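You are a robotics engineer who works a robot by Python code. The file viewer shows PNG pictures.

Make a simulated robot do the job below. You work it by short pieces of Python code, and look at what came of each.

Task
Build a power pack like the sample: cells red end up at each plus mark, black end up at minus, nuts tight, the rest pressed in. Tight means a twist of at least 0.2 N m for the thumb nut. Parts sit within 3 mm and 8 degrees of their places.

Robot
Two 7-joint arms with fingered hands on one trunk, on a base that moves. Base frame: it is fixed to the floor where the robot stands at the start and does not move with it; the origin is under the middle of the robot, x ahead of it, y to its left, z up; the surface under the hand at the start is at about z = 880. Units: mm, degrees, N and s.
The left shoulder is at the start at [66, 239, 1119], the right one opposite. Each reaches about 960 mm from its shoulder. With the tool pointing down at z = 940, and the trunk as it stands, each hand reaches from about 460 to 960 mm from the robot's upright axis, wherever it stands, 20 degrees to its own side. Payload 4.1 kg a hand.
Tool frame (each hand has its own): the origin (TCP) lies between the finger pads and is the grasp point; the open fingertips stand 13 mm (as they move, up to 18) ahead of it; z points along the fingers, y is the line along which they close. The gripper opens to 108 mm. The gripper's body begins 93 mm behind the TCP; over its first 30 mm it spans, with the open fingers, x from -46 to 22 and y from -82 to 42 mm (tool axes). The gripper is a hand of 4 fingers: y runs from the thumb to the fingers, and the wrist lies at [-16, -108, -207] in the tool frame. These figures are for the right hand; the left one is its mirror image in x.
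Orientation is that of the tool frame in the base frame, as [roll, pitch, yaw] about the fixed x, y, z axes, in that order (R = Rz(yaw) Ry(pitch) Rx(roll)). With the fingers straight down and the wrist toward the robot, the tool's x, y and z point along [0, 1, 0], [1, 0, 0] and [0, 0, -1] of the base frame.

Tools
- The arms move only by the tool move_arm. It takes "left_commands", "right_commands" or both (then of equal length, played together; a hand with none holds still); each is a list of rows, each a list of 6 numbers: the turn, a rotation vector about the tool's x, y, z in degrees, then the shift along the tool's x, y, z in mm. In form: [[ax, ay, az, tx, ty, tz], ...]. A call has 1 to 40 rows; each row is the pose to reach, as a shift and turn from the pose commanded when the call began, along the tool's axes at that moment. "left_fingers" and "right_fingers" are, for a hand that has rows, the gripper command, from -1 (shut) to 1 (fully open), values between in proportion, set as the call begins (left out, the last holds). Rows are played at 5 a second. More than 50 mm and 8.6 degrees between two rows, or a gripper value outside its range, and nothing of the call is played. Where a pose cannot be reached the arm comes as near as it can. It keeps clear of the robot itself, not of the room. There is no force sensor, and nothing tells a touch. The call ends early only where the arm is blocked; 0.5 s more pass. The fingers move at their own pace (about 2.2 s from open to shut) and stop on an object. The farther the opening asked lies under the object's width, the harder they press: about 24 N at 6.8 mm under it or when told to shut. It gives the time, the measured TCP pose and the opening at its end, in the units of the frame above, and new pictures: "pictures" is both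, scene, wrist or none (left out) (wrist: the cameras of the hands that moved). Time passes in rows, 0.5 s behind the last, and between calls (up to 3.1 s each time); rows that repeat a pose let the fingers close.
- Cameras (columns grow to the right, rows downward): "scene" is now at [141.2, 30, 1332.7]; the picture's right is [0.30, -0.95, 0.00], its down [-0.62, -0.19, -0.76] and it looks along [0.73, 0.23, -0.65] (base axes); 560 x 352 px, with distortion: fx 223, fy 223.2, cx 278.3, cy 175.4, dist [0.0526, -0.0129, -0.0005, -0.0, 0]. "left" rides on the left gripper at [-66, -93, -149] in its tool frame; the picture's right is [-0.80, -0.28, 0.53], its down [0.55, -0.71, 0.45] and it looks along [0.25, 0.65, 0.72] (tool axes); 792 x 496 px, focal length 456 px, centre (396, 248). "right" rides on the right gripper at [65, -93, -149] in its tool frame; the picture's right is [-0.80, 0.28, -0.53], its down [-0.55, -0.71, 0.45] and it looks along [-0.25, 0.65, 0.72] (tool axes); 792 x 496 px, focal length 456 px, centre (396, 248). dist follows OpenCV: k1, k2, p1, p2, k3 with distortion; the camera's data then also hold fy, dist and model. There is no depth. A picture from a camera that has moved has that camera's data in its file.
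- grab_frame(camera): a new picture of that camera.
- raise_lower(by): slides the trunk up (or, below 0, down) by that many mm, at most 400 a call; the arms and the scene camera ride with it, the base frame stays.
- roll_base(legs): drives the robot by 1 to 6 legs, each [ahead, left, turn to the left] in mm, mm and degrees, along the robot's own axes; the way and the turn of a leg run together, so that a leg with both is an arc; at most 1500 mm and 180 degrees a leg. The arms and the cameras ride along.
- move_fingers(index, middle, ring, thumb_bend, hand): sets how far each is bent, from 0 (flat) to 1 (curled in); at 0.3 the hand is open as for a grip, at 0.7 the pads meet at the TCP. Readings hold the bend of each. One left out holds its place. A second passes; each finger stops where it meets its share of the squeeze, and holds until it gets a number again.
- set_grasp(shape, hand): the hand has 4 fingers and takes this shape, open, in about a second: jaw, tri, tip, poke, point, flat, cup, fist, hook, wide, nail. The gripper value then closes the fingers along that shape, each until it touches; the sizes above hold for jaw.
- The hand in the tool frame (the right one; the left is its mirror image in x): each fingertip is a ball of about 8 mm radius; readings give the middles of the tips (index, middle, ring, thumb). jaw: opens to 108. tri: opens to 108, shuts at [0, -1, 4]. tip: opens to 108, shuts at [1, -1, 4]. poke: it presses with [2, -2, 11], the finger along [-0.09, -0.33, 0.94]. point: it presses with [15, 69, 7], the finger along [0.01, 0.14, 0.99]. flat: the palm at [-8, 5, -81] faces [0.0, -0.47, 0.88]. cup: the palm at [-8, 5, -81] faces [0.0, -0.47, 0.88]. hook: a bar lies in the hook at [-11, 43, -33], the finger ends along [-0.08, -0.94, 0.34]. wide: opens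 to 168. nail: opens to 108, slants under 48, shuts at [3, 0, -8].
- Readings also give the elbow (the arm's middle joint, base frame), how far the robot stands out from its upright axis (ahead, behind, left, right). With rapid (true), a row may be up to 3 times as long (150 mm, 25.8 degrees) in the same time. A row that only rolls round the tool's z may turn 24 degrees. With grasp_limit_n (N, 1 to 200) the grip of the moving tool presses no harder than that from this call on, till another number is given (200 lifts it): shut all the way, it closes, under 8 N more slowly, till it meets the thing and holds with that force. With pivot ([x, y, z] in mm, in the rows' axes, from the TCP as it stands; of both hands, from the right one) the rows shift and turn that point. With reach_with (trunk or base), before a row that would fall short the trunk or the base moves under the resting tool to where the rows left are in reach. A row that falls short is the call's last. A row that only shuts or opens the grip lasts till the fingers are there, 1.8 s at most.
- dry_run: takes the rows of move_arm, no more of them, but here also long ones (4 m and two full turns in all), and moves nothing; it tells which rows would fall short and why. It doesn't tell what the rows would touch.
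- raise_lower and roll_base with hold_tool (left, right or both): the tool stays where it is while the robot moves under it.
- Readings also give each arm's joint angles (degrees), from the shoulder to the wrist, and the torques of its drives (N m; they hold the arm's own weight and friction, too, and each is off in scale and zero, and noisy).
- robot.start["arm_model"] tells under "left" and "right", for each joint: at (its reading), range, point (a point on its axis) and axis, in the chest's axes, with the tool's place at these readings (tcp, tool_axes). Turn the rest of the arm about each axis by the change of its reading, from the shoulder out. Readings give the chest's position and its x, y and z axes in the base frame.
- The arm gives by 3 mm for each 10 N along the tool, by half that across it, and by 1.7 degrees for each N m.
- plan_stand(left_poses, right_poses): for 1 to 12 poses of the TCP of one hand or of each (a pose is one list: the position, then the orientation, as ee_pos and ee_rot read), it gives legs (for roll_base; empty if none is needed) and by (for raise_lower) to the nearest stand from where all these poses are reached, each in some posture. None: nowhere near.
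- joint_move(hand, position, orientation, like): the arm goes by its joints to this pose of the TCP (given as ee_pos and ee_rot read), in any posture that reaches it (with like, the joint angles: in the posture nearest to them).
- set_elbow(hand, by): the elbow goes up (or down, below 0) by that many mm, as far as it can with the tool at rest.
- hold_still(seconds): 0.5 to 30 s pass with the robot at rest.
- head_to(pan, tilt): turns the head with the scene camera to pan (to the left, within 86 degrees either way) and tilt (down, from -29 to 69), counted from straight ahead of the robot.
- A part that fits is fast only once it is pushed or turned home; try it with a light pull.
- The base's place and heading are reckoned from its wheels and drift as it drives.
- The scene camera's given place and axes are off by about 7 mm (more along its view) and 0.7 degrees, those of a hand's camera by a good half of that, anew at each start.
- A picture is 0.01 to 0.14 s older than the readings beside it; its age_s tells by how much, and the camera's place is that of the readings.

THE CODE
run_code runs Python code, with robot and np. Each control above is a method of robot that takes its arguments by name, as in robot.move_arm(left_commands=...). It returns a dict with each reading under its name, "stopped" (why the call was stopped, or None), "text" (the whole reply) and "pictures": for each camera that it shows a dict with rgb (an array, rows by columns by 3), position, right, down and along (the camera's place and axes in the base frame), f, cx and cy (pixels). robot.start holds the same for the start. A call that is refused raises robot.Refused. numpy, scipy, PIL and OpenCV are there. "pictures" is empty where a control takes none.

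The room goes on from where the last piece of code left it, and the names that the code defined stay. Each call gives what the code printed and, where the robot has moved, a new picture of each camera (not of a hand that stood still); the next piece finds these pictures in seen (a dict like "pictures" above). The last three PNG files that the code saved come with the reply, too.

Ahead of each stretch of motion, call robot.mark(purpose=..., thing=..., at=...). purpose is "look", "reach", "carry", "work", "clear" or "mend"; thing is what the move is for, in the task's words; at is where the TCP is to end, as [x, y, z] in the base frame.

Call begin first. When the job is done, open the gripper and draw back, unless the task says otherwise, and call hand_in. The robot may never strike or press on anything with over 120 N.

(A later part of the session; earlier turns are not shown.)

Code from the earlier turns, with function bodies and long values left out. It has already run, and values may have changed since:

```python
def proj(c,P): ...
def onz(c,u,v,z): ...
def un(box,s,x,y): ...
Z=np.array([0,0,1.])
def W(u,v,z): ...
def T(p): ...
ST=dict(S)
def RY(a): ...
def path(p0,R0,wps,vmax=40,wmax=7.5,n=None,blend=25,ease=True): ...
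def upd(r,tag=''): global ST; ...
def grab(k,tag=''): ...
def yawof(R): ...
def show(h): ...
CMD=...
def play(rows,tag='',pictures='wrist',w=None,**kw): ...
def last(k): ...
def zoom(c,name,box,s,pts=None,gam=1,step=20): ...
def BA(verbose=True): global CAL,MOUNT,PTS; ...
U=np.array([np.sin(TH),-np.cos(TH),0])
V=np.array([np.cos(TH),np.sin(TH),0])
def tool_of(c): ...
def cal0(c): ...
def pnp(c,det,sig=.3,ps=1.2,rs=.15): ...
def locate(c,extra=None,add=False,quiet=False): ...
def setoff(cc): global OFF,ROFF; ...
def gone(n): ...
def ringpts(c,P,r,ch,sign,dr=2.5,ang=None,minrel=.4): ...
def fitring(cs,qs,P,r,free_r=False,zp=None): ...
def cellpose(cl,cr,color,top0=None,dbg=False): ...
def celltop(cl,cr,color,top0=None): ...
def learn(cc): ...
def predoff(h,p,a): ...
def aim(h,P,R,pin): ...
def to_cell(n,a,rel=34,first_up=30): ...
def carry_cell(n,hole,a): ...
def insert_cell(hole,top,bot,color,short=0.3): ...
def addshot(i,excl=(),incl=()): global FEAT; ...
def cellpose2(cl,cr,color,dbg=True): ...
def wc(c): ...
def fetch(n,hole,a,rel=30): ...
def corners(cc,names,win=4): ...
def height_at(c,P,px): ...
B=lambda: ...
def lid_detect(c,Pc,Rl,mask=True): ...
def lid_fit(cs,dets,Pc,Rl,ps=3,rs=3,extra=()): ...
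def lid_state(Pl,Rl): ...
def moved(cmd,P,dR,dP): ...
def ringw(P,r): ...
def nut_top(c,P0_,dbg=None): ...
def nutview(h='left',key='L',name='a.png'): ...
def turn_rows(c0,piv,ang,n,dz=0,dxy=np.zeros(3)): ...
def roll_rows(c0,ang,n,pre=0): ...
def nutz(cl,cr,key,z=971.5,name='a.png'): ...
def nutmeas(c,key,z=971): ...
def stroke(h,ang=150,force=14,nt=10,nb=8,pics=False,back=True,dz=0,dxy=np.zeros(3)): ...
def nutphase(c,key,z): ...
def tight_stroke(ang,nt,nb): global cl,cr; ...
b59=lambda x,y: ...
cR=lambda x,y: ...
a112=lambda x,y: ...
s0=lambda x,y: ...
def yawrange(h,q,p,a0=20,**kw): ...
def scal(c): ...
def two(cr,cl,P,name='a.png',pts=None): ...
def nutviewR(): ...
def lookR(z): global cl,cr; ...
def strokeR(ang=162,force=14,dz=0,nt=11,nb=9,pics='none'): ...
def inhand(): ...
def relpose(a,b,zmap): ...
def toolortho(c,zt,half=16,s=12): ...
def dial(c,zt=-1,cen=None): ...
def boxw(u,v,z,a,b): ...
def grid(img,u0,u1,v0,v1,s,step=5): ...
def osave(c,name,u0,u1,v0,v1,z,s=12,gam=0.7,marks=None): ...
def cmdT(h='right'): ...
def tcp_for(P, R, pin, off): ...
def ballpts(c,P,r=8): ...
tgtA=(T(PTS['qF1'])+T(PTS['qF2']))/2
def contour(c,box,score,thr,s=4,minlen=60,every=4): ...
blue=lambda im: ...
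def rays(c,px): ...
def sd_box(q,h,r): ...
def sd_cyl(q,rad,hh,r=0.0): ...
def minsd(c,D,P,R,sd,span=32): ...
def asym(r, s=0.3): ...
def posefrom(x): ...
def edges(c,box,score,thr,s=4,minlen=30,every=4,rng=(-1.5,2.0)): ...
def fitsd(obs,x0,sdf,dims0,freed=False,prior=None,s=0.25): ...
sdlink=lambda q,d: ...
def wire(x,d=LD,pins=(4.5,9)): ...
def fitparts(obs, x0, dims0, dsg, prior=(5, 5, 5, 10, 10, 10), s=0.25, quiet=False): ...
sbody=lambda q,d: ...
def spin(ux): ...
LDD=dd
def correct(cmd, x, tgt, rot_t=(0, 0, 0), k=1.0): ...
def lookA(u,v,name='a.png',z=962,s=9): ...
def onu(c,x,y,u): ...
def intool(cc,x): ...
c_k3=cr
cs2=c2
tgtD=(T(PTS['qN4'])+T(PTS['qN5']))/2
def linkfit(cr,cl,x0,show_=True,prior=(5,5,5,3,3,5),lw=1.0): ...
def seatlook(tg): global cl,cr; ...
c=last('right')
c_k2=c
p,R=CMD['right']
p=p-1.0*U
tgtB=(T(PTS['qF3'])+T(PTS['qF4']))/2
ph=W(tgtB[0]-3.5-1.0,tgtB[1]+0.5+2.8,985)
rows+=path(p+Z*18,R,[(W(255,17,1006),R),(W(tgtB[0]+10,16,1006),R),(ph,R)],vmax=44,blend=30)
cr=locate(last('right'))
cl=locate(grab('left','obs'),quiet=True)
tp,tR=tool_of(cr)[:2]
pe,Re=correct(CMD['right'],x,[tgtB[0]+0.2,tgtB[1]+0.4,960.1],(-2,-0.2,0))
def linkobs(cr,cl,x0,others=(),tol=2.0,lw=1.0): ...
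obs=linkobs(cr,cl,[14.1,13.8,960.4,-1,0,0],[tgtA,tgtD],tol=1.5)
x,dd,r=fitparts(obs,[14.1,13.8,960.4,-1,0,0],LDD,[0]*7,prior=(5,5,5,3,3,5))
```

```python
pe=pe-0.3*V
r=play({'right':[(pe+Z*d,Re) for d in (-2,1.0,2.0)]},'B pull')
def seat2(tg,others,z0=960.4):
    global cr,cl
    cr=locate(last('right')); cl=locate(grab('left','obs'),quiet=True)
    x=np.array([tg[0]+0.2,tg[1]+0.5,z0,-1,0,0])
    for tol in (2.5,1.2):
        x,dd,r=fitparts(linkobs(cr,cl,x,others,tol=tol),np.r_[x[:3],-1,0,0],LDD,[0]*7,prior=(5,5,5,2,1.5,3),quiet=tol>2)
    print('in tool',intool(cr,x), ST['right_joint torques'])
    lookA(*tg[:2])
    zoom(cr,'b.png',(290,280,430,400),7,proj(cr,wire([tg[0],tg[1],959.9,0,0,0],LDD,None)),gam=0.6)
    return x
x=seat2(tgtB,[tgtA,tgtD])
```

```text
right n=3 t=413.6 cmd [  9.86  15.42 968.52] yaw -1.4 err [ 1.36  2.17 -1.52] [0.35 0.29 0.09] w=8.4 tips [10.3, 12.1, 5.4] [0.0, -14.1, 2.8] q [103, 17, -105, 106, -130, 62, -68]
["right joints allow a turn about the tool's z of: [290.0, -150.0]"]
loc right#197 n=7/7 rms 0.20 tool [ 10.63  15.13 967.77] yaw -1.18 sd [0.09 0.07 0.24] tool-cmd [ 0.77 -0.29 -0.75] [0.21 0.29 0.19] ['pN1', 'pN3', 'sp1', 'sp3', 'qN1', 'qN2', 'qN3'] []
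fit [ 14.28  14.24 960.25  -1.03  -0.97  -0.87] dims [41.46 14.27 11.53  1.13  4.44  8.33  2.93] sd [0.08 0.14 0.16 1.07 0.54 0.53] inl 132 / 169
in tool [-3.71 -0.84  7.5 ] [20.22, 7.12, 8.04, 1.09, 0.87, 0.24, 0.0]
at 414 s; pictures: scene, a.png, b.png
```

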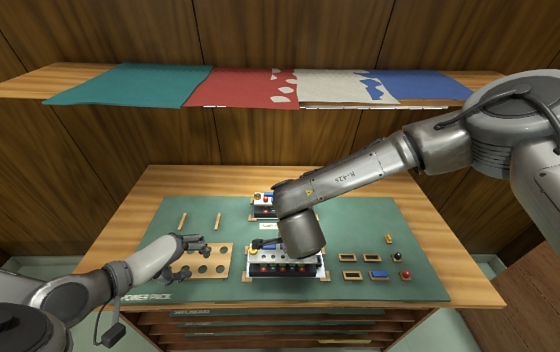

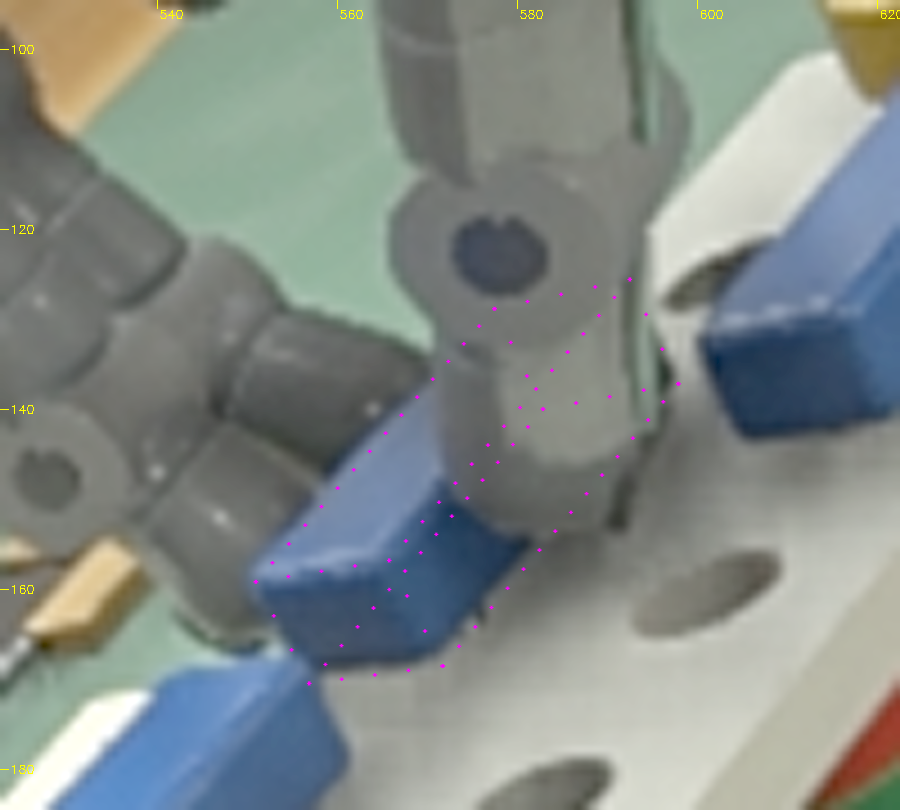

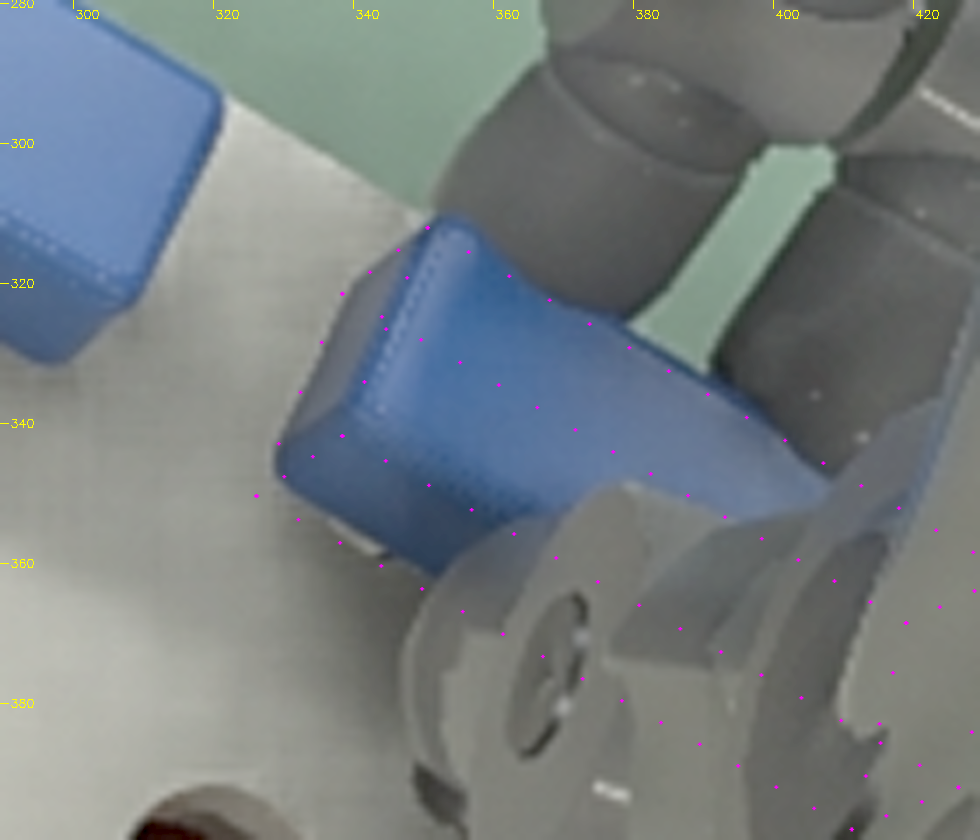

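```python
p,R=CMD['right']
R0=RY(0)
pg=W(275.0,-38.0,917.3)
robot.mark(purpose='clear',thing='blue link',at=[float(a) for a in p+Z*36])
r=play({'right':[(p-Z*1.8,R),(p-Z*1.8+V*1.5,R),(p+Z*3+V*2,R),(p+Z*14+V*2,R),(p+Z*28+U*5,R),(p+Z*36+U*16-V*3,R)]},'rel B',w={'right':24},pictures='none')
robot.mark(purpose='reach',thing='blue link',at=[float(a) for a in pg])
upd(robot.set_grasp(shape='tip',hand='right'))
show('right')
p,R=CMD['right']
rows=path(p,R,[(W(245,-34,1003),R0),(pg+Z*45,R0),(pg+Z*16,R0)],vmax=40,blend=25)+[(pg+Z*6,R0),(pg,R0)]
print(len(rows))
r=play({'right':rows},'at k4',w={'right':30})
show('right')
c=last('right'); cl=locate(grab('left','obs'),quiet=True); cr=cal0(c)
print('B',fitparts(linkobs(cr,cl,[14.28,14.24,960.2,0,0,0],[tgtA,tgtD],tol=1.5)[1:],[14.28,14.24,960.2,0,0,0],LDD,[0]*7,prior=(0.3,2,2,1,1,1))[0]) if False else None
zoom(cl,'c.png',(480,60,700,260),5,gam=0.7)
pr=edges(cr,(312,290,435,395),blue,0.10)
x,dd,r=fitparts([(cr,pr,sbody,1)],[275.6,-39,908.8,-2,0,0],LDD,[0]*7,prior=(5,5,0.5,1,1,3))
print(intool(cr,x))
zoom(cr,'a.png',(290,250,460,420),6,proj(cr,wire(x,LDD,None)),gam=0.6)
```

```text
right n=6 t=415.2 cmd [  25.86   12.42 1004.52] yaw -1.4 err [ 0.32 -0.24 -0.32] [0.35 0.29 0.09] w=24.4 tips [10.4, 19.6, 4.7] [-0.7, -21.4, 2.6] q [106, 22, -104, 110, -126, 62, -70]
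["right joints allow a turn about the tool's z of: [290.0, -150.0]"]
right t 416.1 uvz [  26.04   14.02 1004.1 ] yaw -1.28 zaxis [-0.2  0.2] w 101.5 tips [[2.5, 61.0, 2.9], [-9.8, -2.9, -46.5], [-27.0, -8.4, -60.2], [-6.7, -59.8, 1.8]] q [106.1, 21.7, -104.0, 109.6, -126.2, 61.5, -70.2] chest [103.9, 2.4, 1309.4]
12
right n=12 t=419.1 cmd [275.  -38.  917.3] yaw -0.0 err [-0.02  0.93 -0.9 ] [ 0.1   0.1  -0.08] w=29.7 tips [0.0, 22.9, 4.7] [-1.3, -23.4, 2.8] q [92, 52, -119, 121, -154, 47, -74]
["right joints allow a turn about the tool's z of: [320.0, -110.0]"]
right t 419.1 uvz [274.98 -37.07 916.4 ] yaw -0.08 zaxis [-0.1  0.1] w 29.7 tips [[0.0, 22.9, 4.7], [-9.2, -3.2, -50.8], [-27.0, -8.4, -60.2], [-1.3, -23.4, 2.8]] q [92.5, 52.3, -118.9, 120.8, -153.6, 46.7, -74.3] chest [103.6, 1.9, 1307.7]
fit [274.92 -37.28 909.42  -2.28  -0.09   0.08] dims [41.46 14.27 11.53  1.13  4.44  8.33  2.93] sd [0.11 0.23 0.39 0.93 0.78 0.5 ] inl 172 / 235
[ 0.02 -0.26  7.73]
at 419 s; pictures: scene, right, c.png, a.png
```

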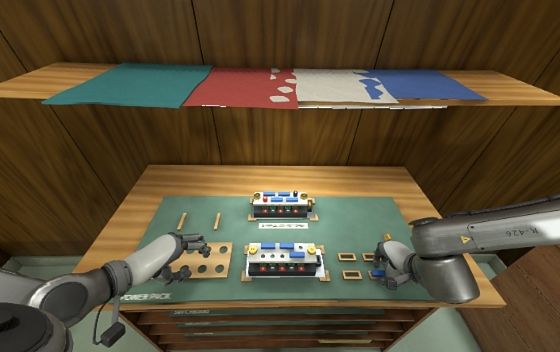

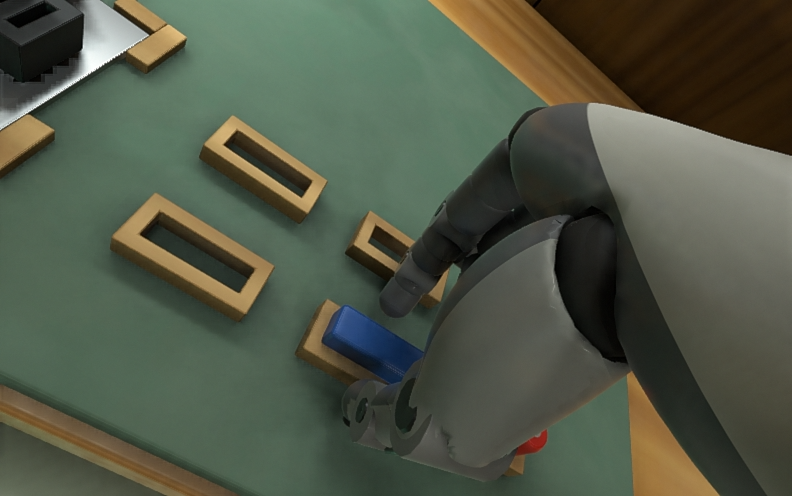

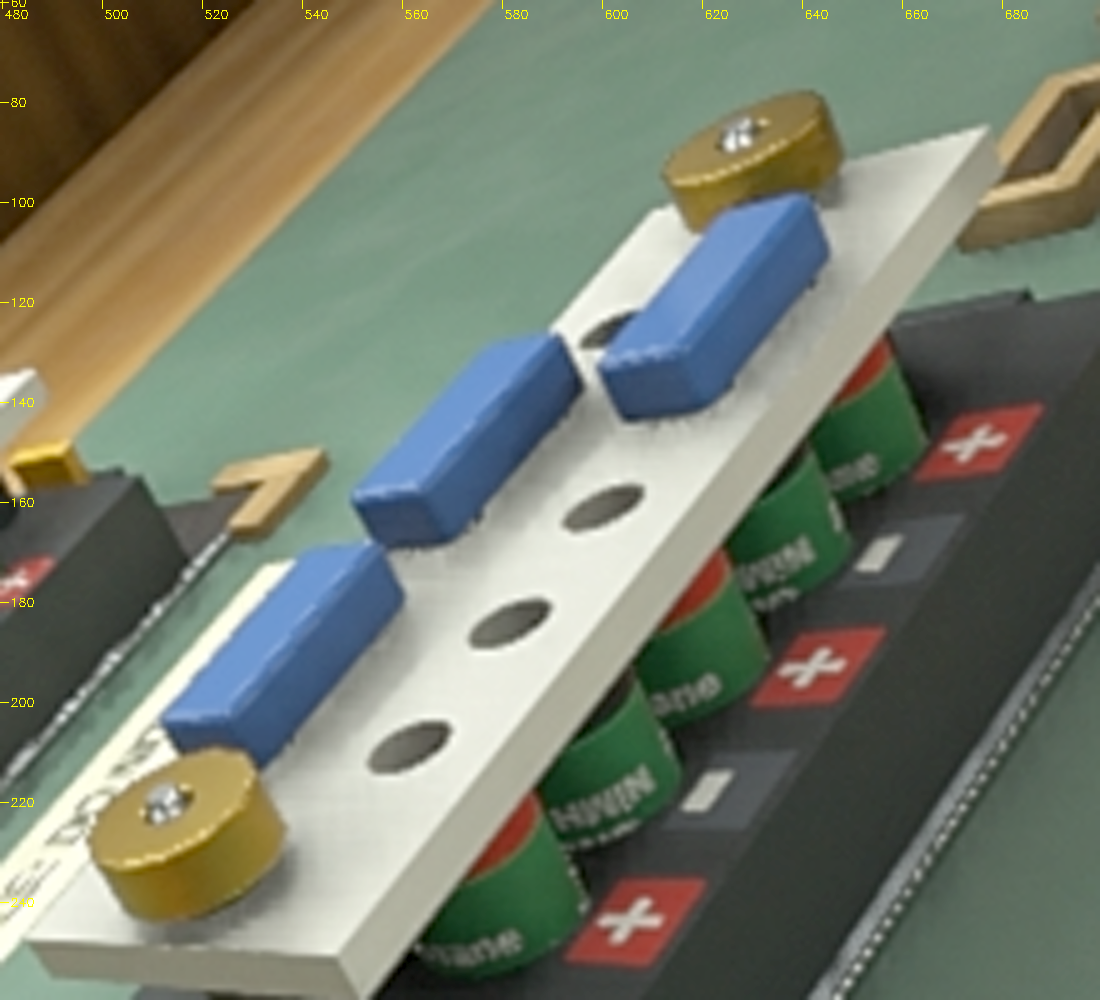

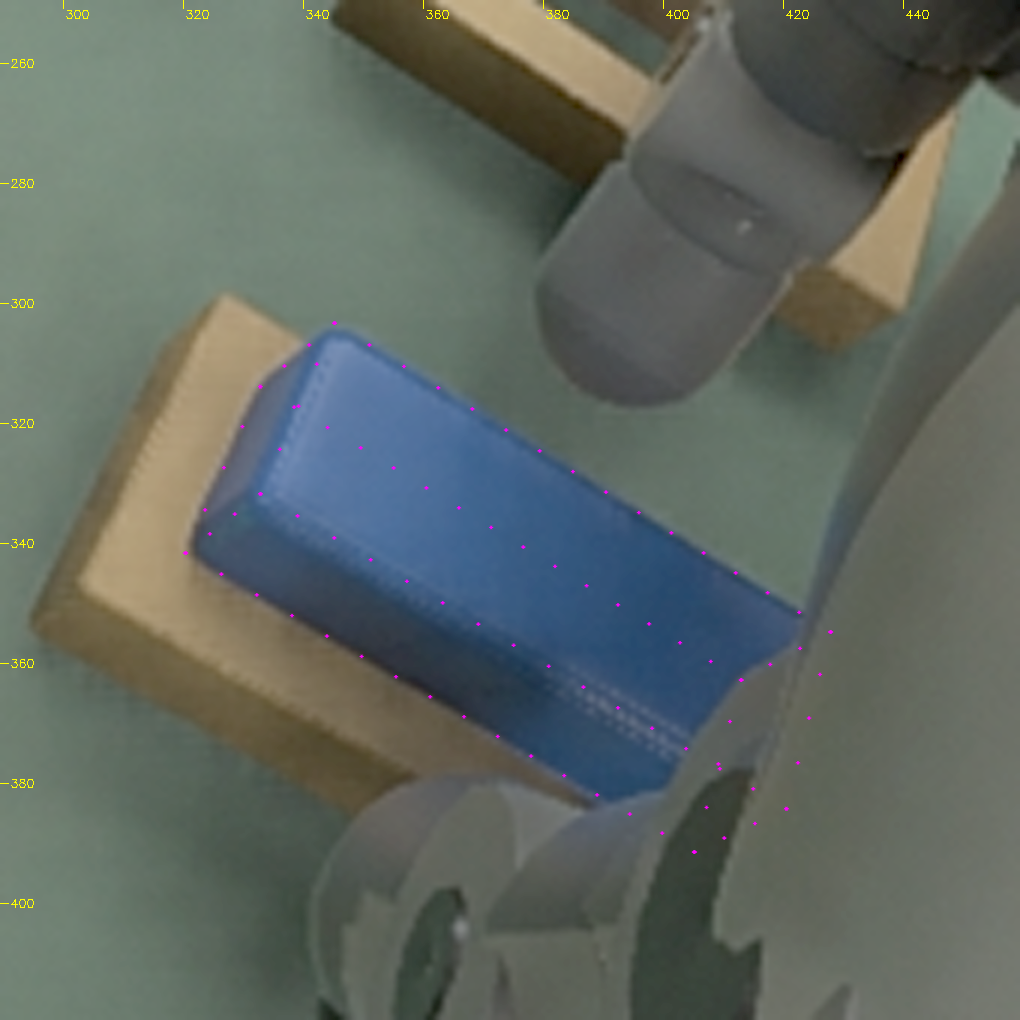

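```python
c_k4=c
p,R=CMD['right']; p=p+0.7*V
r=play({'right':[(p,R)]*5},'grip k4',w={'right':0},grasp_limit_n=20,pictures='none')
print(ST['right_fingertips'])
assert ST['right_gripper_width']>6
tgtC=(T(PTS['qN2'])+T(PTS['qN3']))/2
ph=W(tgtC[0]-0.6,tgtC[1]+0.3+2.3,986)
robot.mark(purpose='carry',thing='blue link',at=[float(x) for x in W(tgtC[0],tgtC[1],967)])
rows=[(p+Z*d,R) for d in (3,9,18)]
rows+=path(p+Z*18,R,[(W(255,-36,1006),R),(W(tgtC[0]+10,-12,1006),R),(ph,R)],vmax=44,blend=30)
r=play({'right':rows},'hover C')
cr=locate(last('right')); cl=locate(grab('left','obs'),quiet=True)
tp,tR=tool_of(cr)[:2]
x=np.r_[T(tp+tR@np.array([0,-1.2,7.7])),-1,0,0]
for tol in (3,1.2):
    x,dd,r=fitparts(linkobs(cr,cl,x,[tgtA,tgtB,tgtD],tol=tol),x,LDD,[0]*7,prior=(5,5,5,4,4,5))
print(intool(cr,x))
for c_,nm,s in ((cr,'a.png',6),(cl,'b.png',9)):
    pc=proj(c_,[posefrom(x)[0]])[0].astype(int); h=70 if s==6 else 50
    zoom(c_,nm,(max(pc[0]-h,0),max(pc[1]-h,0),min(pc[0]+h,792),min(pc[1]+h,496)),s,proj(c_,wire(x,LDD,(4.4,6.5))),gam=0.6)
```

```text
right n=5 t=421.4 cmd [275.  -37.3 917.3] yaw -0.0 err [ 0.2   0.58 -0.4 ] [ 0.1   0.1  -0.08] w=7.7 tips [0.9, 10.3, 4.2] [0.2, -13.7, 3.6] q [93, 52, -119, 121, -154, 47, -74]
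["right joints allow a turn about the tool's z of: [320.0, -110.0]"]
[[0.9, 10.3, 4.2], [-8.4, -2.2, -62.6], [-27.0, -3.8, -70.6], [0.2, -13.7, 3.6]]
right n=13 t=424.5 cmd [-13.66 -11.05 986.  ] yaw -0.0 err [ 0.94 -1.52  1.3 ] [ 0.1  -0.   -0.08] w=7.6 tips [0.9, 10.3, 4.2] [0.2, -13.7, 3.6] q [105, 15, -102, 110, -127, 66, -66]
["right joints allow a turn about the tool's z of: [290.0, -140.0]"]
loc right#201 n=7/7 rms 0.18 tool [-13.13 -13.51 986.54] yaw -0.01 sd [0.13 0.11 0.27] tool-cmd [ 0.54 -2.46  0.54] [ 0.11  0.01 -0.01] ['pN1', 'pN3', 'pN5', 'sp1', 'sp3', 'qN1', 'qN2'] []
fit [-13.63 -15.4  979.39  -2.44   0.02   1.12] dims [41.46 14.27 11.53  1.13  4.44  8.33  2.93] sd [0.1  0.18 0.23 2.08 0.64 0.68] inl 99 / 118
fit [-13.65 -15.34 979.35  -2.5    0.23   1.45] dims [41.46 14.27 11.53  1.13  4.44  8.33  2.93] sd [0.1  0.16 0.21 2.06 0.61 0.61] inl 100 / 108
[ 0.52 -1.84  7.19]
at 424 s; pictures: scene, right, a.png, b.png
```

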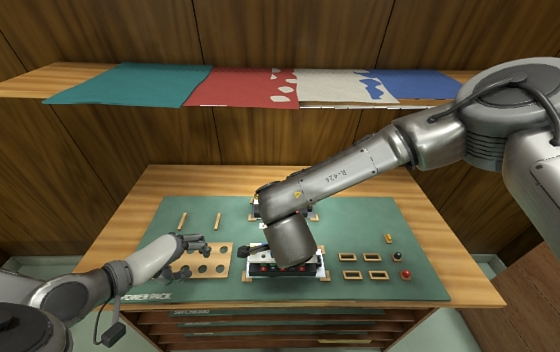

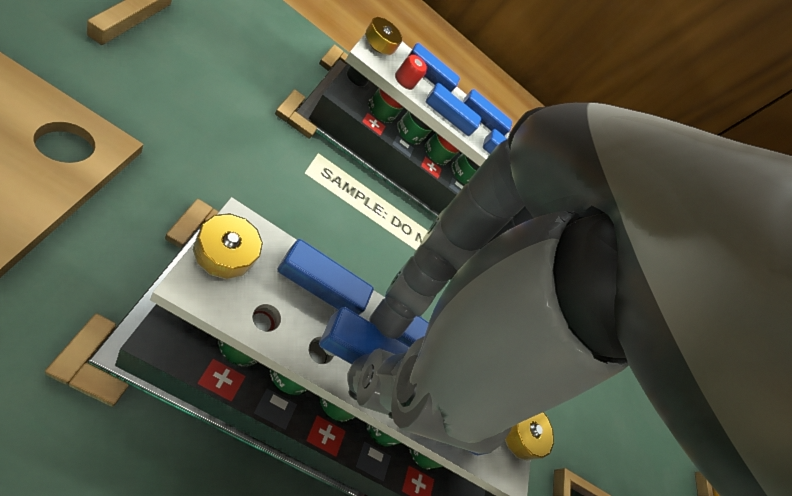

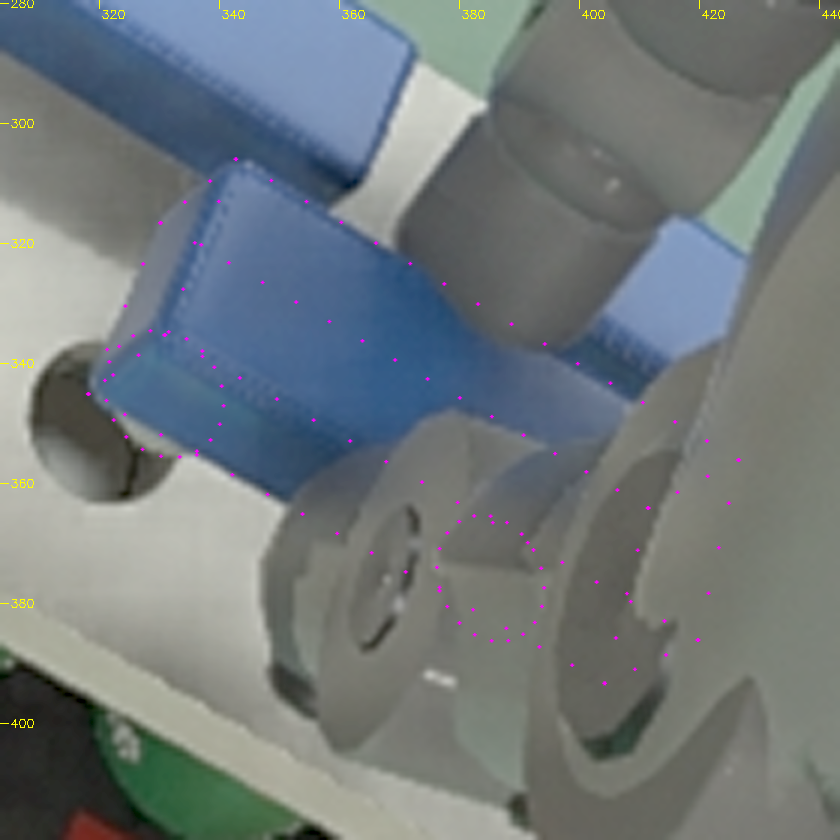

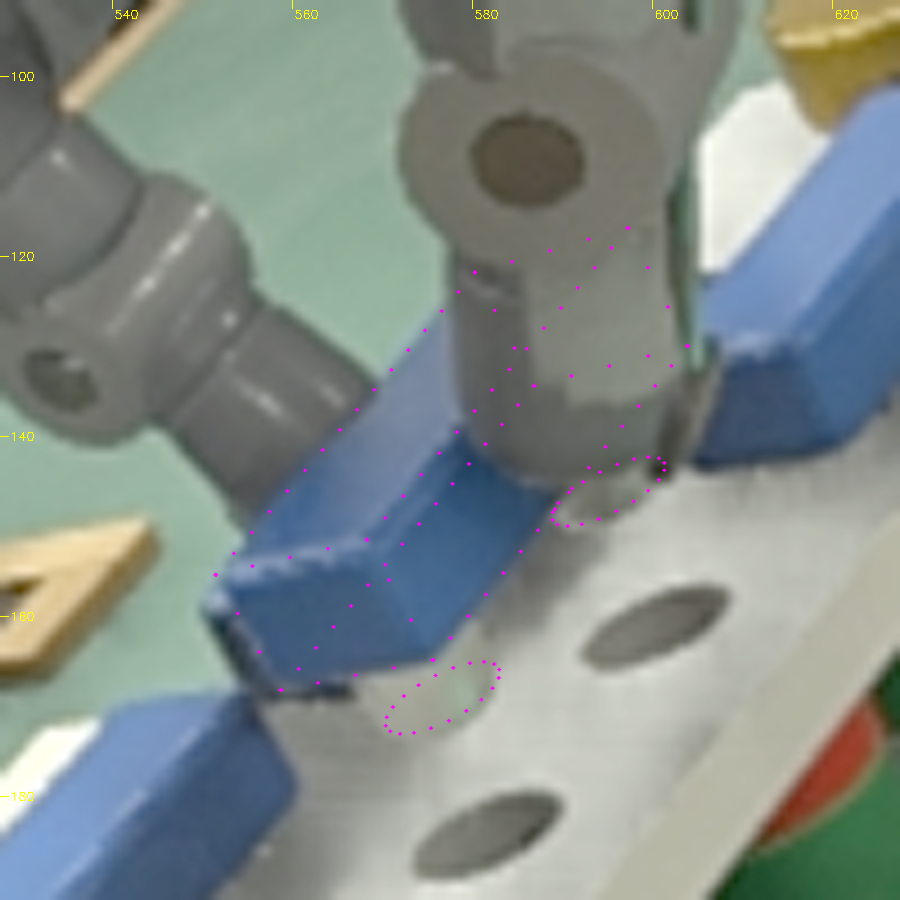

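```python
pe,Re=correct(CMD['right'],x,[tgtC[0]+0.3,tgtC[1]-0.2,960.1],(-2,0,0.2))
print(T(pe),yawof(Re))
r=play({'right':[(pe+Z*d,Re) for d in (15,11,7.5,4.5,2,0)]},'C in',pictures='none')
robot.mark(purpose='work',thing='blue link',at=[float(a) for a in pe])
assert np.abs(np.array(ST['right_ee_pos'])-pe).max()<4.5
r=play({'right':[(pe-Z*d,Re) for d in (2,4,5.5,5.5)]},'C press')
x=seat2(tgtC,[tgtA,tgtB,tgtD])
```

```text
[-12.71  -9.62 966.79] -1.2468129180720027
right n=6 t=426.2 cmd [-12.71  -9.62 966.79] yaw -1.2 err [ 0.7  -0.13  2.31] [0.1  0.14 0.17] w=7.7 tips [0.9, 10.3, 4.2] [0.2, -13.7, 3.6] q [103, 14, -104, 108, -130, 66, -65]
["right joints allow a turn about the tool's z of: [290.0, -140.0]"]
right n=4 t=427.5 cmd [-12.71  -9.62 961.29] yaw -1.2 err [0.44 0.69 4.51] [ 0.2   0.14 -0.03] w=8.6 tips [2.0, 9.8, 4.7] [0.2, -13.7, 3.6] q [103, 14, -104, 108, -130, 66, -65]
["right joints allow a turn about the tool's z of: [290.0, -140.0]"]
loc right#203 n=5/5 rms 0.19 tool [-12.02 -10.68 966.09] yaw -1.11 sd [0.14 0.1  0.25] tool-cmd [ 0.69 -1.06  4.8 ] [0.21 0.25 0.14] ['pN1', 'pN5', 'sp1', 'sp3', 'qN1'] []
fit [-12.94 -13.32 960.45   0.06  -0.38  -0.28] dims [41.46 14.27 11.53  1.13  4.44  8.33  2.93] sd [0.09 0.18 0.27 1.08 0.84 0.61] inl 146 / 165
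in tool [ 0.87 -2.73  5.61] [16.73, 7.91, 4.46, -0.79, -0.12, 0.14, 0.0]
at 427 s; pictures: scene, right, a.png, b.png
```

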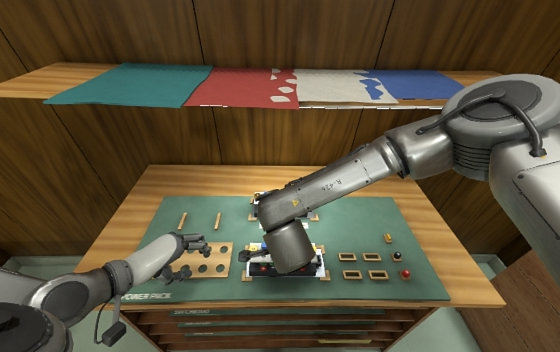

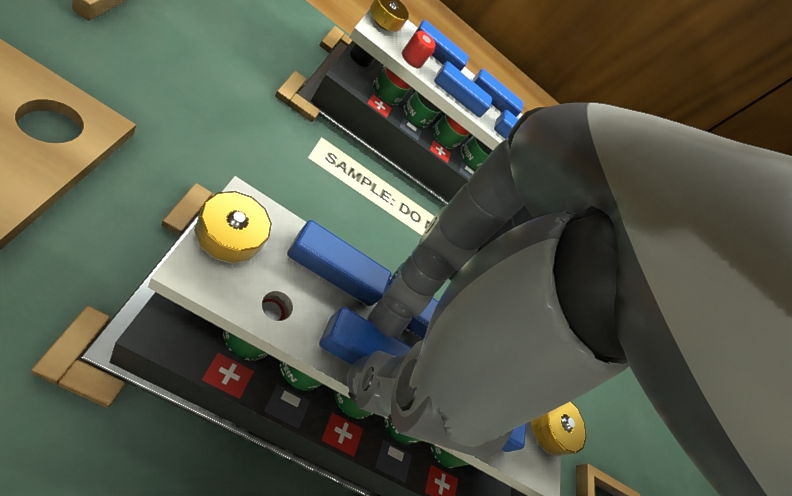

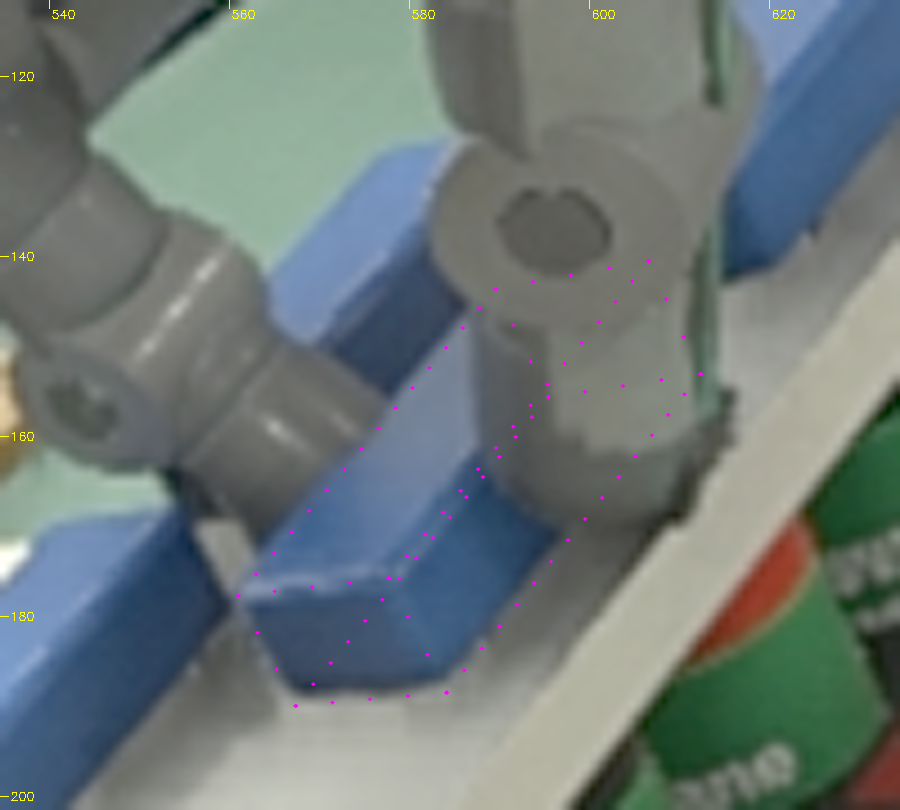

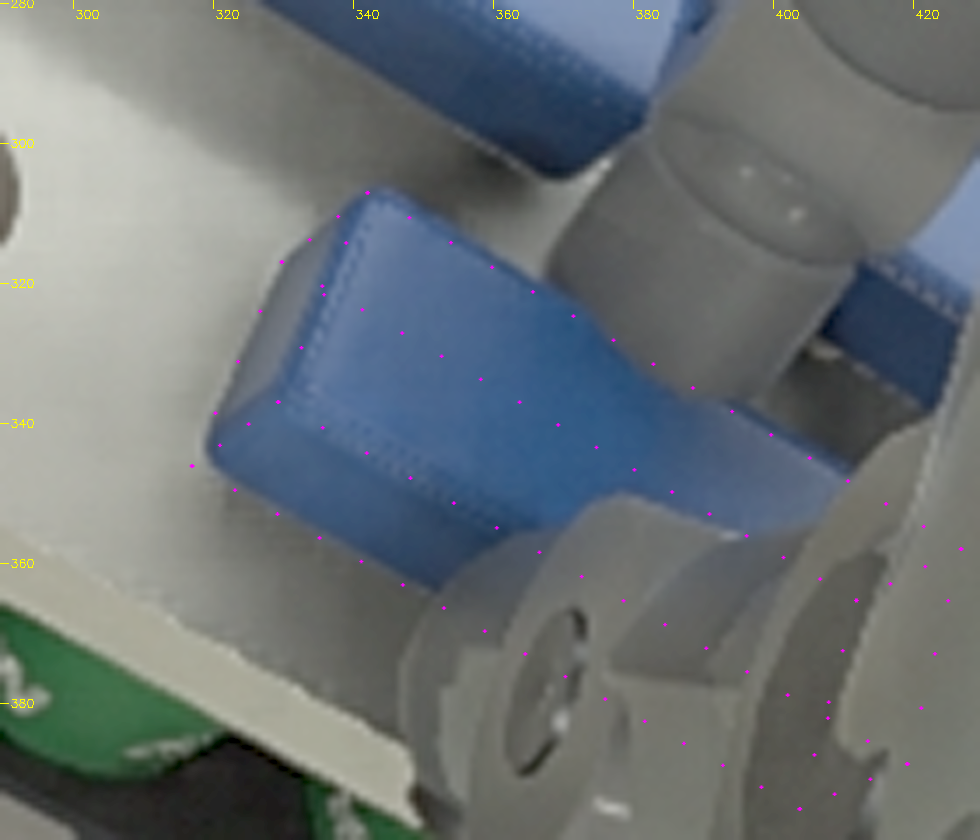

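```python
pe=pe-0.4*V
r=play({'right':[(pe+Z*d,Re) for d in (-2,1.0,2.0)]},'C pull')
x=seat2(tgtC,[tgtA,tgtB,tgtD])
```

```text
right n=3 t=428.6 cmd [-12.71 -10.02 968.79] yaw -1.2 err [1.39 0.78 0.01] [ 0.2   0.04 -0.03] w=8.0 tips [1.0, 10.1, 4.3] [0.2, -13.7, 3.6] q [103, 14, -104, 108, -130, 67, -65]
["right joints allow a turn about the tool's z of: [290.0, -140.0]"]
loc right#205 n=5/5 rms 0.20 tool [-12.1  -10.87 967.48] yaw -1.10 sd [0.14 0.1  0.26] tool-cmd [ 0.61 -0.85 -1.31] [0.13 0.16 0.15] ['pN1', 'pN5', 'sp1', 'sp3', 'qN1'] []
fit [-12.9  -13.19 960.35   0.06  -0.35  -0.04] dims [41.46 14.27 11.53  1.13  4.44  8.33  2.93] sd [0.09 0.18 0.27 1.16 0.88 0.62] inl 147 / 163
in tool [ 0.77 -2.42  7.1 ] [20.61, 9.55, 8.01, -0.86, -0.65, 0.88, 0.12]
at 429 s; pictures: scene, a.png, b.png
```

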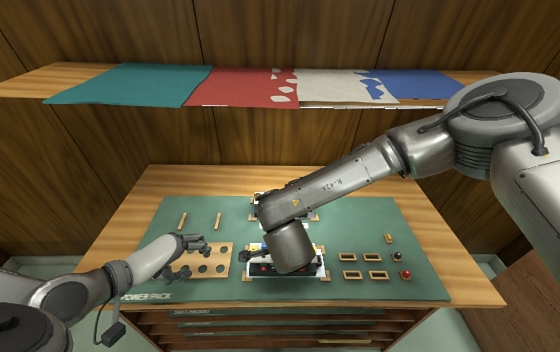

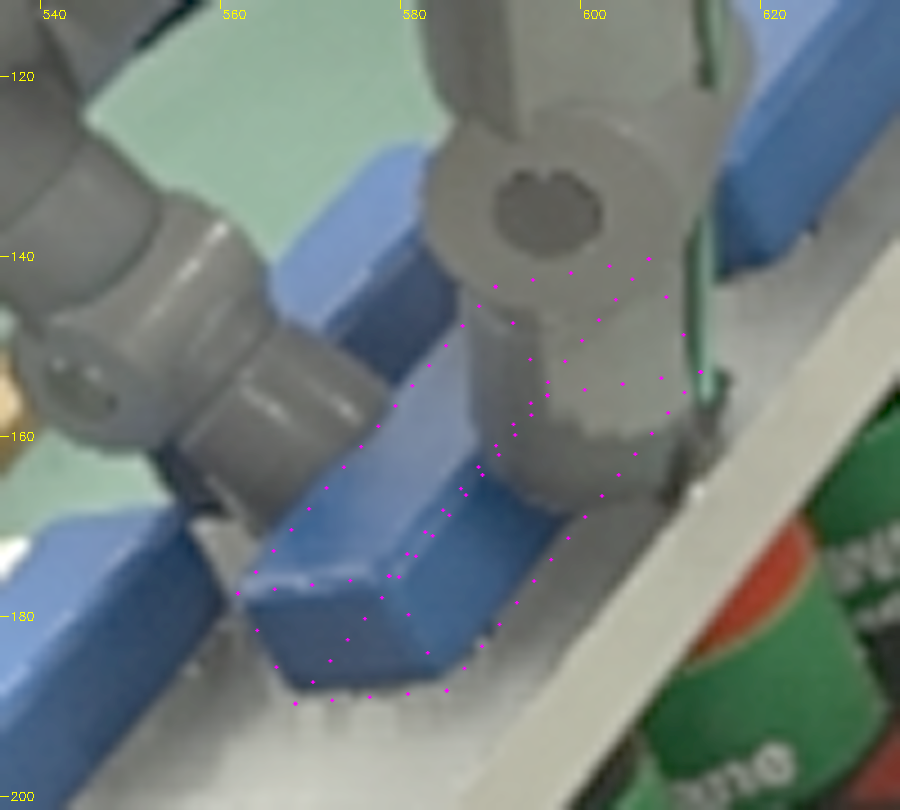

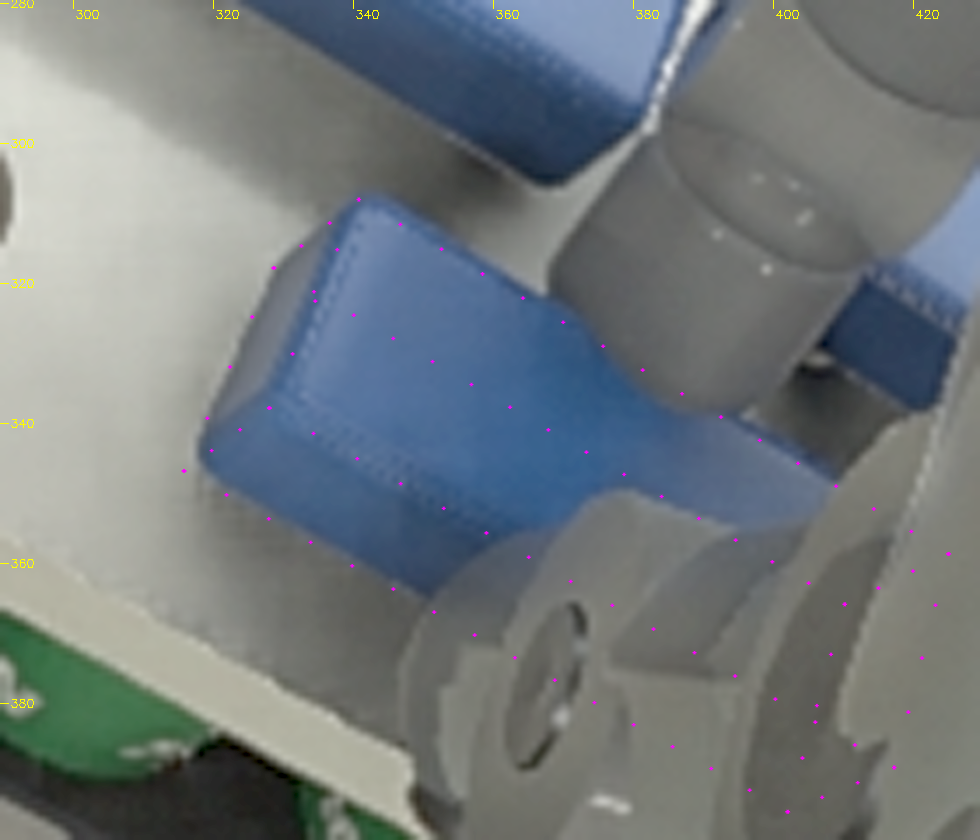

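```python
zoom(c_k3,'a.png',(580,370,680,460),9,gam=0.5)
zoom(cl,'b.png',(660,0,792,60),8,gam=0.5)
zoom(cs2,'c.png',(570,350,680,496),7,gam=0.5)
```

```text
at 429 s; pictures: a.png, b.png, c.png
```

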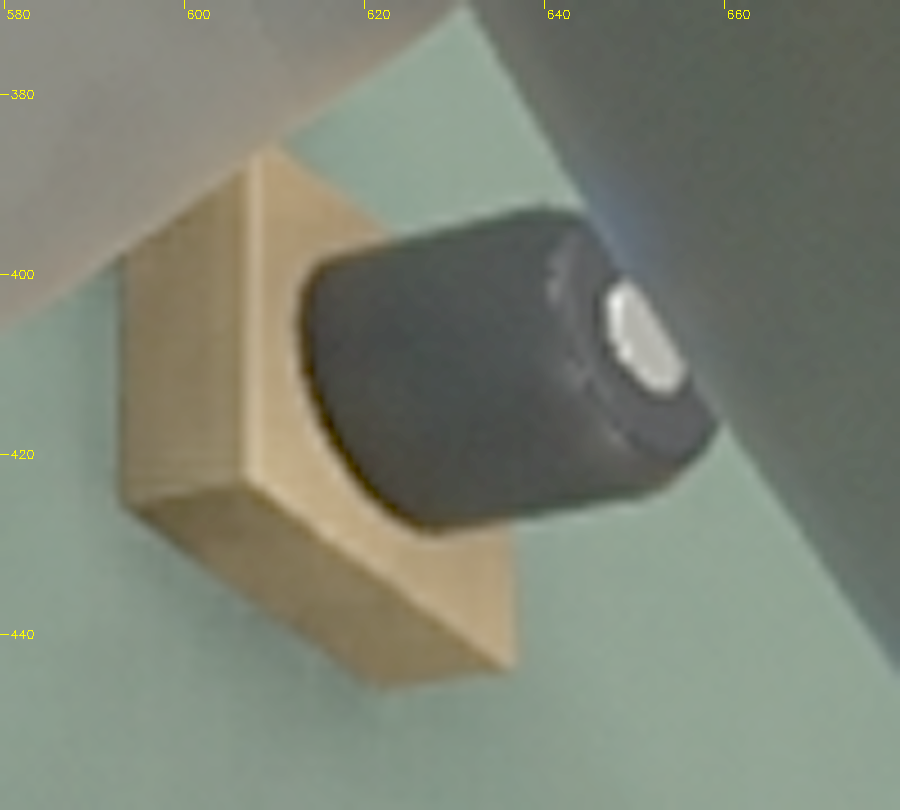

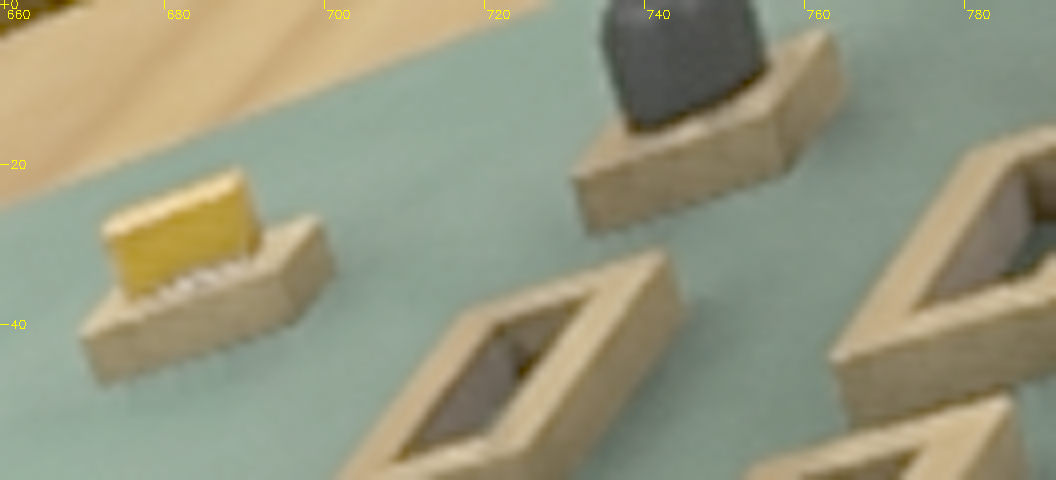

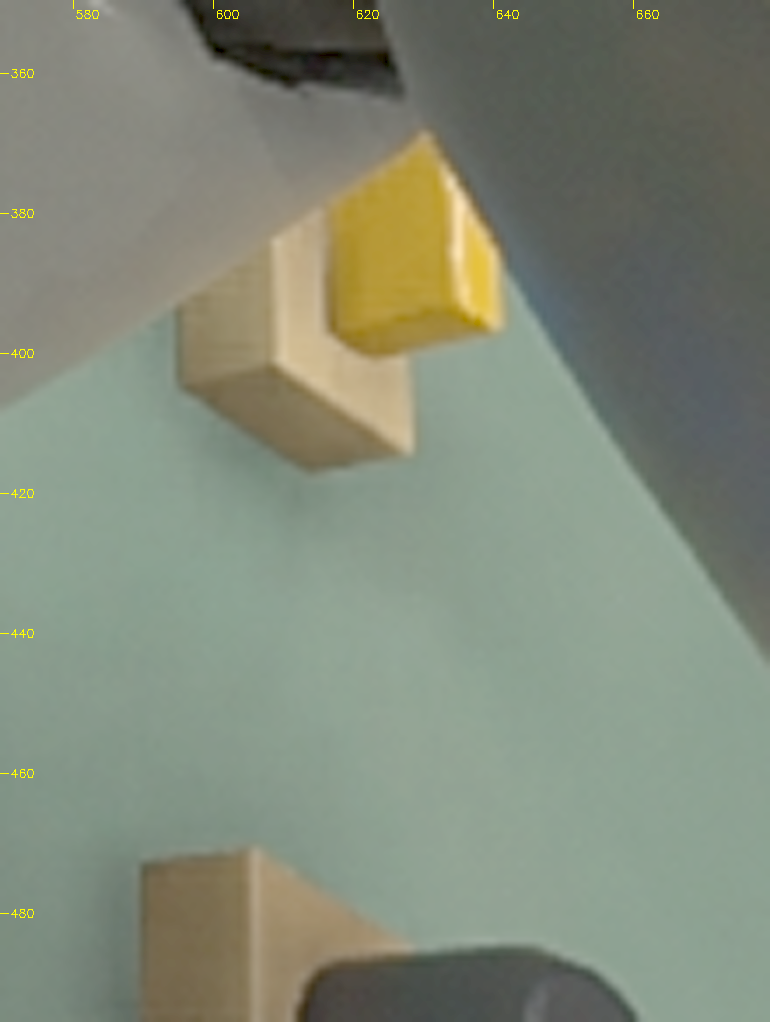

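```python
def scap(q,d):
    # d: bottom radius, top radius, height, edge radius ; origin at the body's bottom centre
    rb,rt,h,r=d[:4]
    rad=np.hypot(q[...,0],q[...,1]); z=q[...,2]
    a=rad-(rb+(rt-rb)*z/h)+r; b=np.abs(z-h/2)-h/2+r
    dd=np.stack([a,b],-1)
    return np.linalg.norm(np.maximum(dd,0),axis=-1)+np.minimum(dd.max(-1),0)-r
b1=(580,370,680,460); b2=(660,0,792,60)
e1=np.array([un(b1,9,*a) for a in [(305,290),(298,330),(308,385),(335,450),(380,505),(430,533),(520,520),(640,497),(690,465),(716,428),(583,214),(545,207),(450,225),(385,242),(325,262)]])
e2=np.array([un(b2,8,*a) for a in [(603,30),(612,80),(628,125),(645,135),(700,118),(760,80),(768,65),(752,10)]])
x,CD,r=fitparts([(c_k3,e1,scap,2),(cl,e2,scap,1)],[350,15,902.8,0,0,0],[9,8,18,1.5],[2,2,3,0.7],prior=(5,5,0.5,0.3,0.3,0.1))
print(np.round(r,2))
px=un(b1,9,644,336)
print('stud',[np.round(T(onz(c_k3,*px,z)),1) for z in (920,921,922,923)])
zoom(c_k2,'a.png',(490,410,580,496),9,gam=0.5); zoom(c_k4,'b.png',(490,410,580,496),9,gam=0.5)
b3=(570,350,680,496)
for nm,a in {'fuseTopNL':(457,312),'fuseTopNR':(502,329),'fuseBotNL':(332,328),'blkNL':(277,363),'blkNR':(414,455),'blkNLb':(181,386)}.items():
    print(nm,[np.round(T(onz(cs2,*un(b3,7,*a),z)),1).tolist() for z in (892.7,902.7,914,916)])
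for nm,a in {'fuseTopNL':(240,183),'fuseTopFL':(105,236),'fuseBotNL':(259,250),'fuseBotFL':(127,300),'blkNL':(282,275),'blkFL':(80,335),'blkNR':(319,217)}.items():
    print(nm,[np.round(T(onu(cl,*un(b2,8,*a),u)),1).tolist() for u in (341,347,359)])
```

```text
fit [350.58  15.84 902.66   0.02   0.    -0.  ] dims [ 8.44  8.07 17.07  1.77] sd [0.46 0.32 0.33 0.29 0.3  0.1  0.16 0.15 0.59 0.55] inl 19 / 23
[ 0.03  0.07 -0.04 -0.03 -0.06  0.   -0.03  0.08 -0.49  0.07 -0.48 -0.04  0.1  -0.07 -0.05 -0.32  0.09 -0.25  0.22 -0.07 -0.38 -0.68 -0.85]
stud [array([350.8,  16.1, 920. ]), array([349.3,  15. , 921. ]), array([347.8,  14. , 922. ]), array([346.3,  13. , 923. ])]
fuseTopNL [[379.2, 91.8, 892.7], [364.6, 82.1, 902.7], [348.2, 71.0, 914.0], [345.3, 69.1, 916.0]]
fuseTopNR [[385.4, 93.3, 892.7], [370.5, 83.5, 902.7], [353.6, 72.4, 914.0], [350.6, 70.4, 916.0]]
fuseBotNL [[362.2, 81.7, 892.7], [348.7, 72.5, 902.7], [333.4, 62.2, 914.0], [330.6, 60.4, 916.0]]
blkNL [[355.0, 74.9, 892.7], [341.9, 66.1, 902.7], [327.1, 56.3, 914.0], [324.5, 54.5, 916.0]]
blkNR [[372.2, 75.0, 892.7], [358.1, 66.3, 902.7], [342.1, 56.4, 914.0], [339.3, 54.6, 916.0]]
blkNLb [[343.3, 67.0, 892.7], [330.9, 58.7, 902.7], [316.9, 49.4, 914.0], [314.4, 47.7, 916.0]]
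fuseTopNL [[341.0, 67.3, 916.8], [347.0, 70.1, 914.8], [359.0, 75.8, 911.0]]
fuseTopFL [[341.0, 86.5, 916.1], [347.0, 89.6, 914.2], [359.0, 95.7, 910.3]]
fuseBotNL [[341.0, 67.7, 906.3], [347.0, 70.6, 904.2], [359.0, 76.3, 900.1]]
fuseBotFL [[341.0, 86.6, 905.6], [347.0, 89.7, 903.5], [359.0, 95.8, 899.4]]
blkNL [[341.0, 65.9, 901.5], [347.0, 68.8, 899.4], [359.0, 74.4, 895.2]]
blkFL [[341.0, 94.5, 902.7], [347.0, 97.6, 900.6], [359.0, 103.9, 896.5]]
blkNR [[341.0, 59.1, 908.0], [347.0, 61.8, 906.0], [359.0, 67.4, 901.9]]
at 429 s; pictures: a.png, b.png
```

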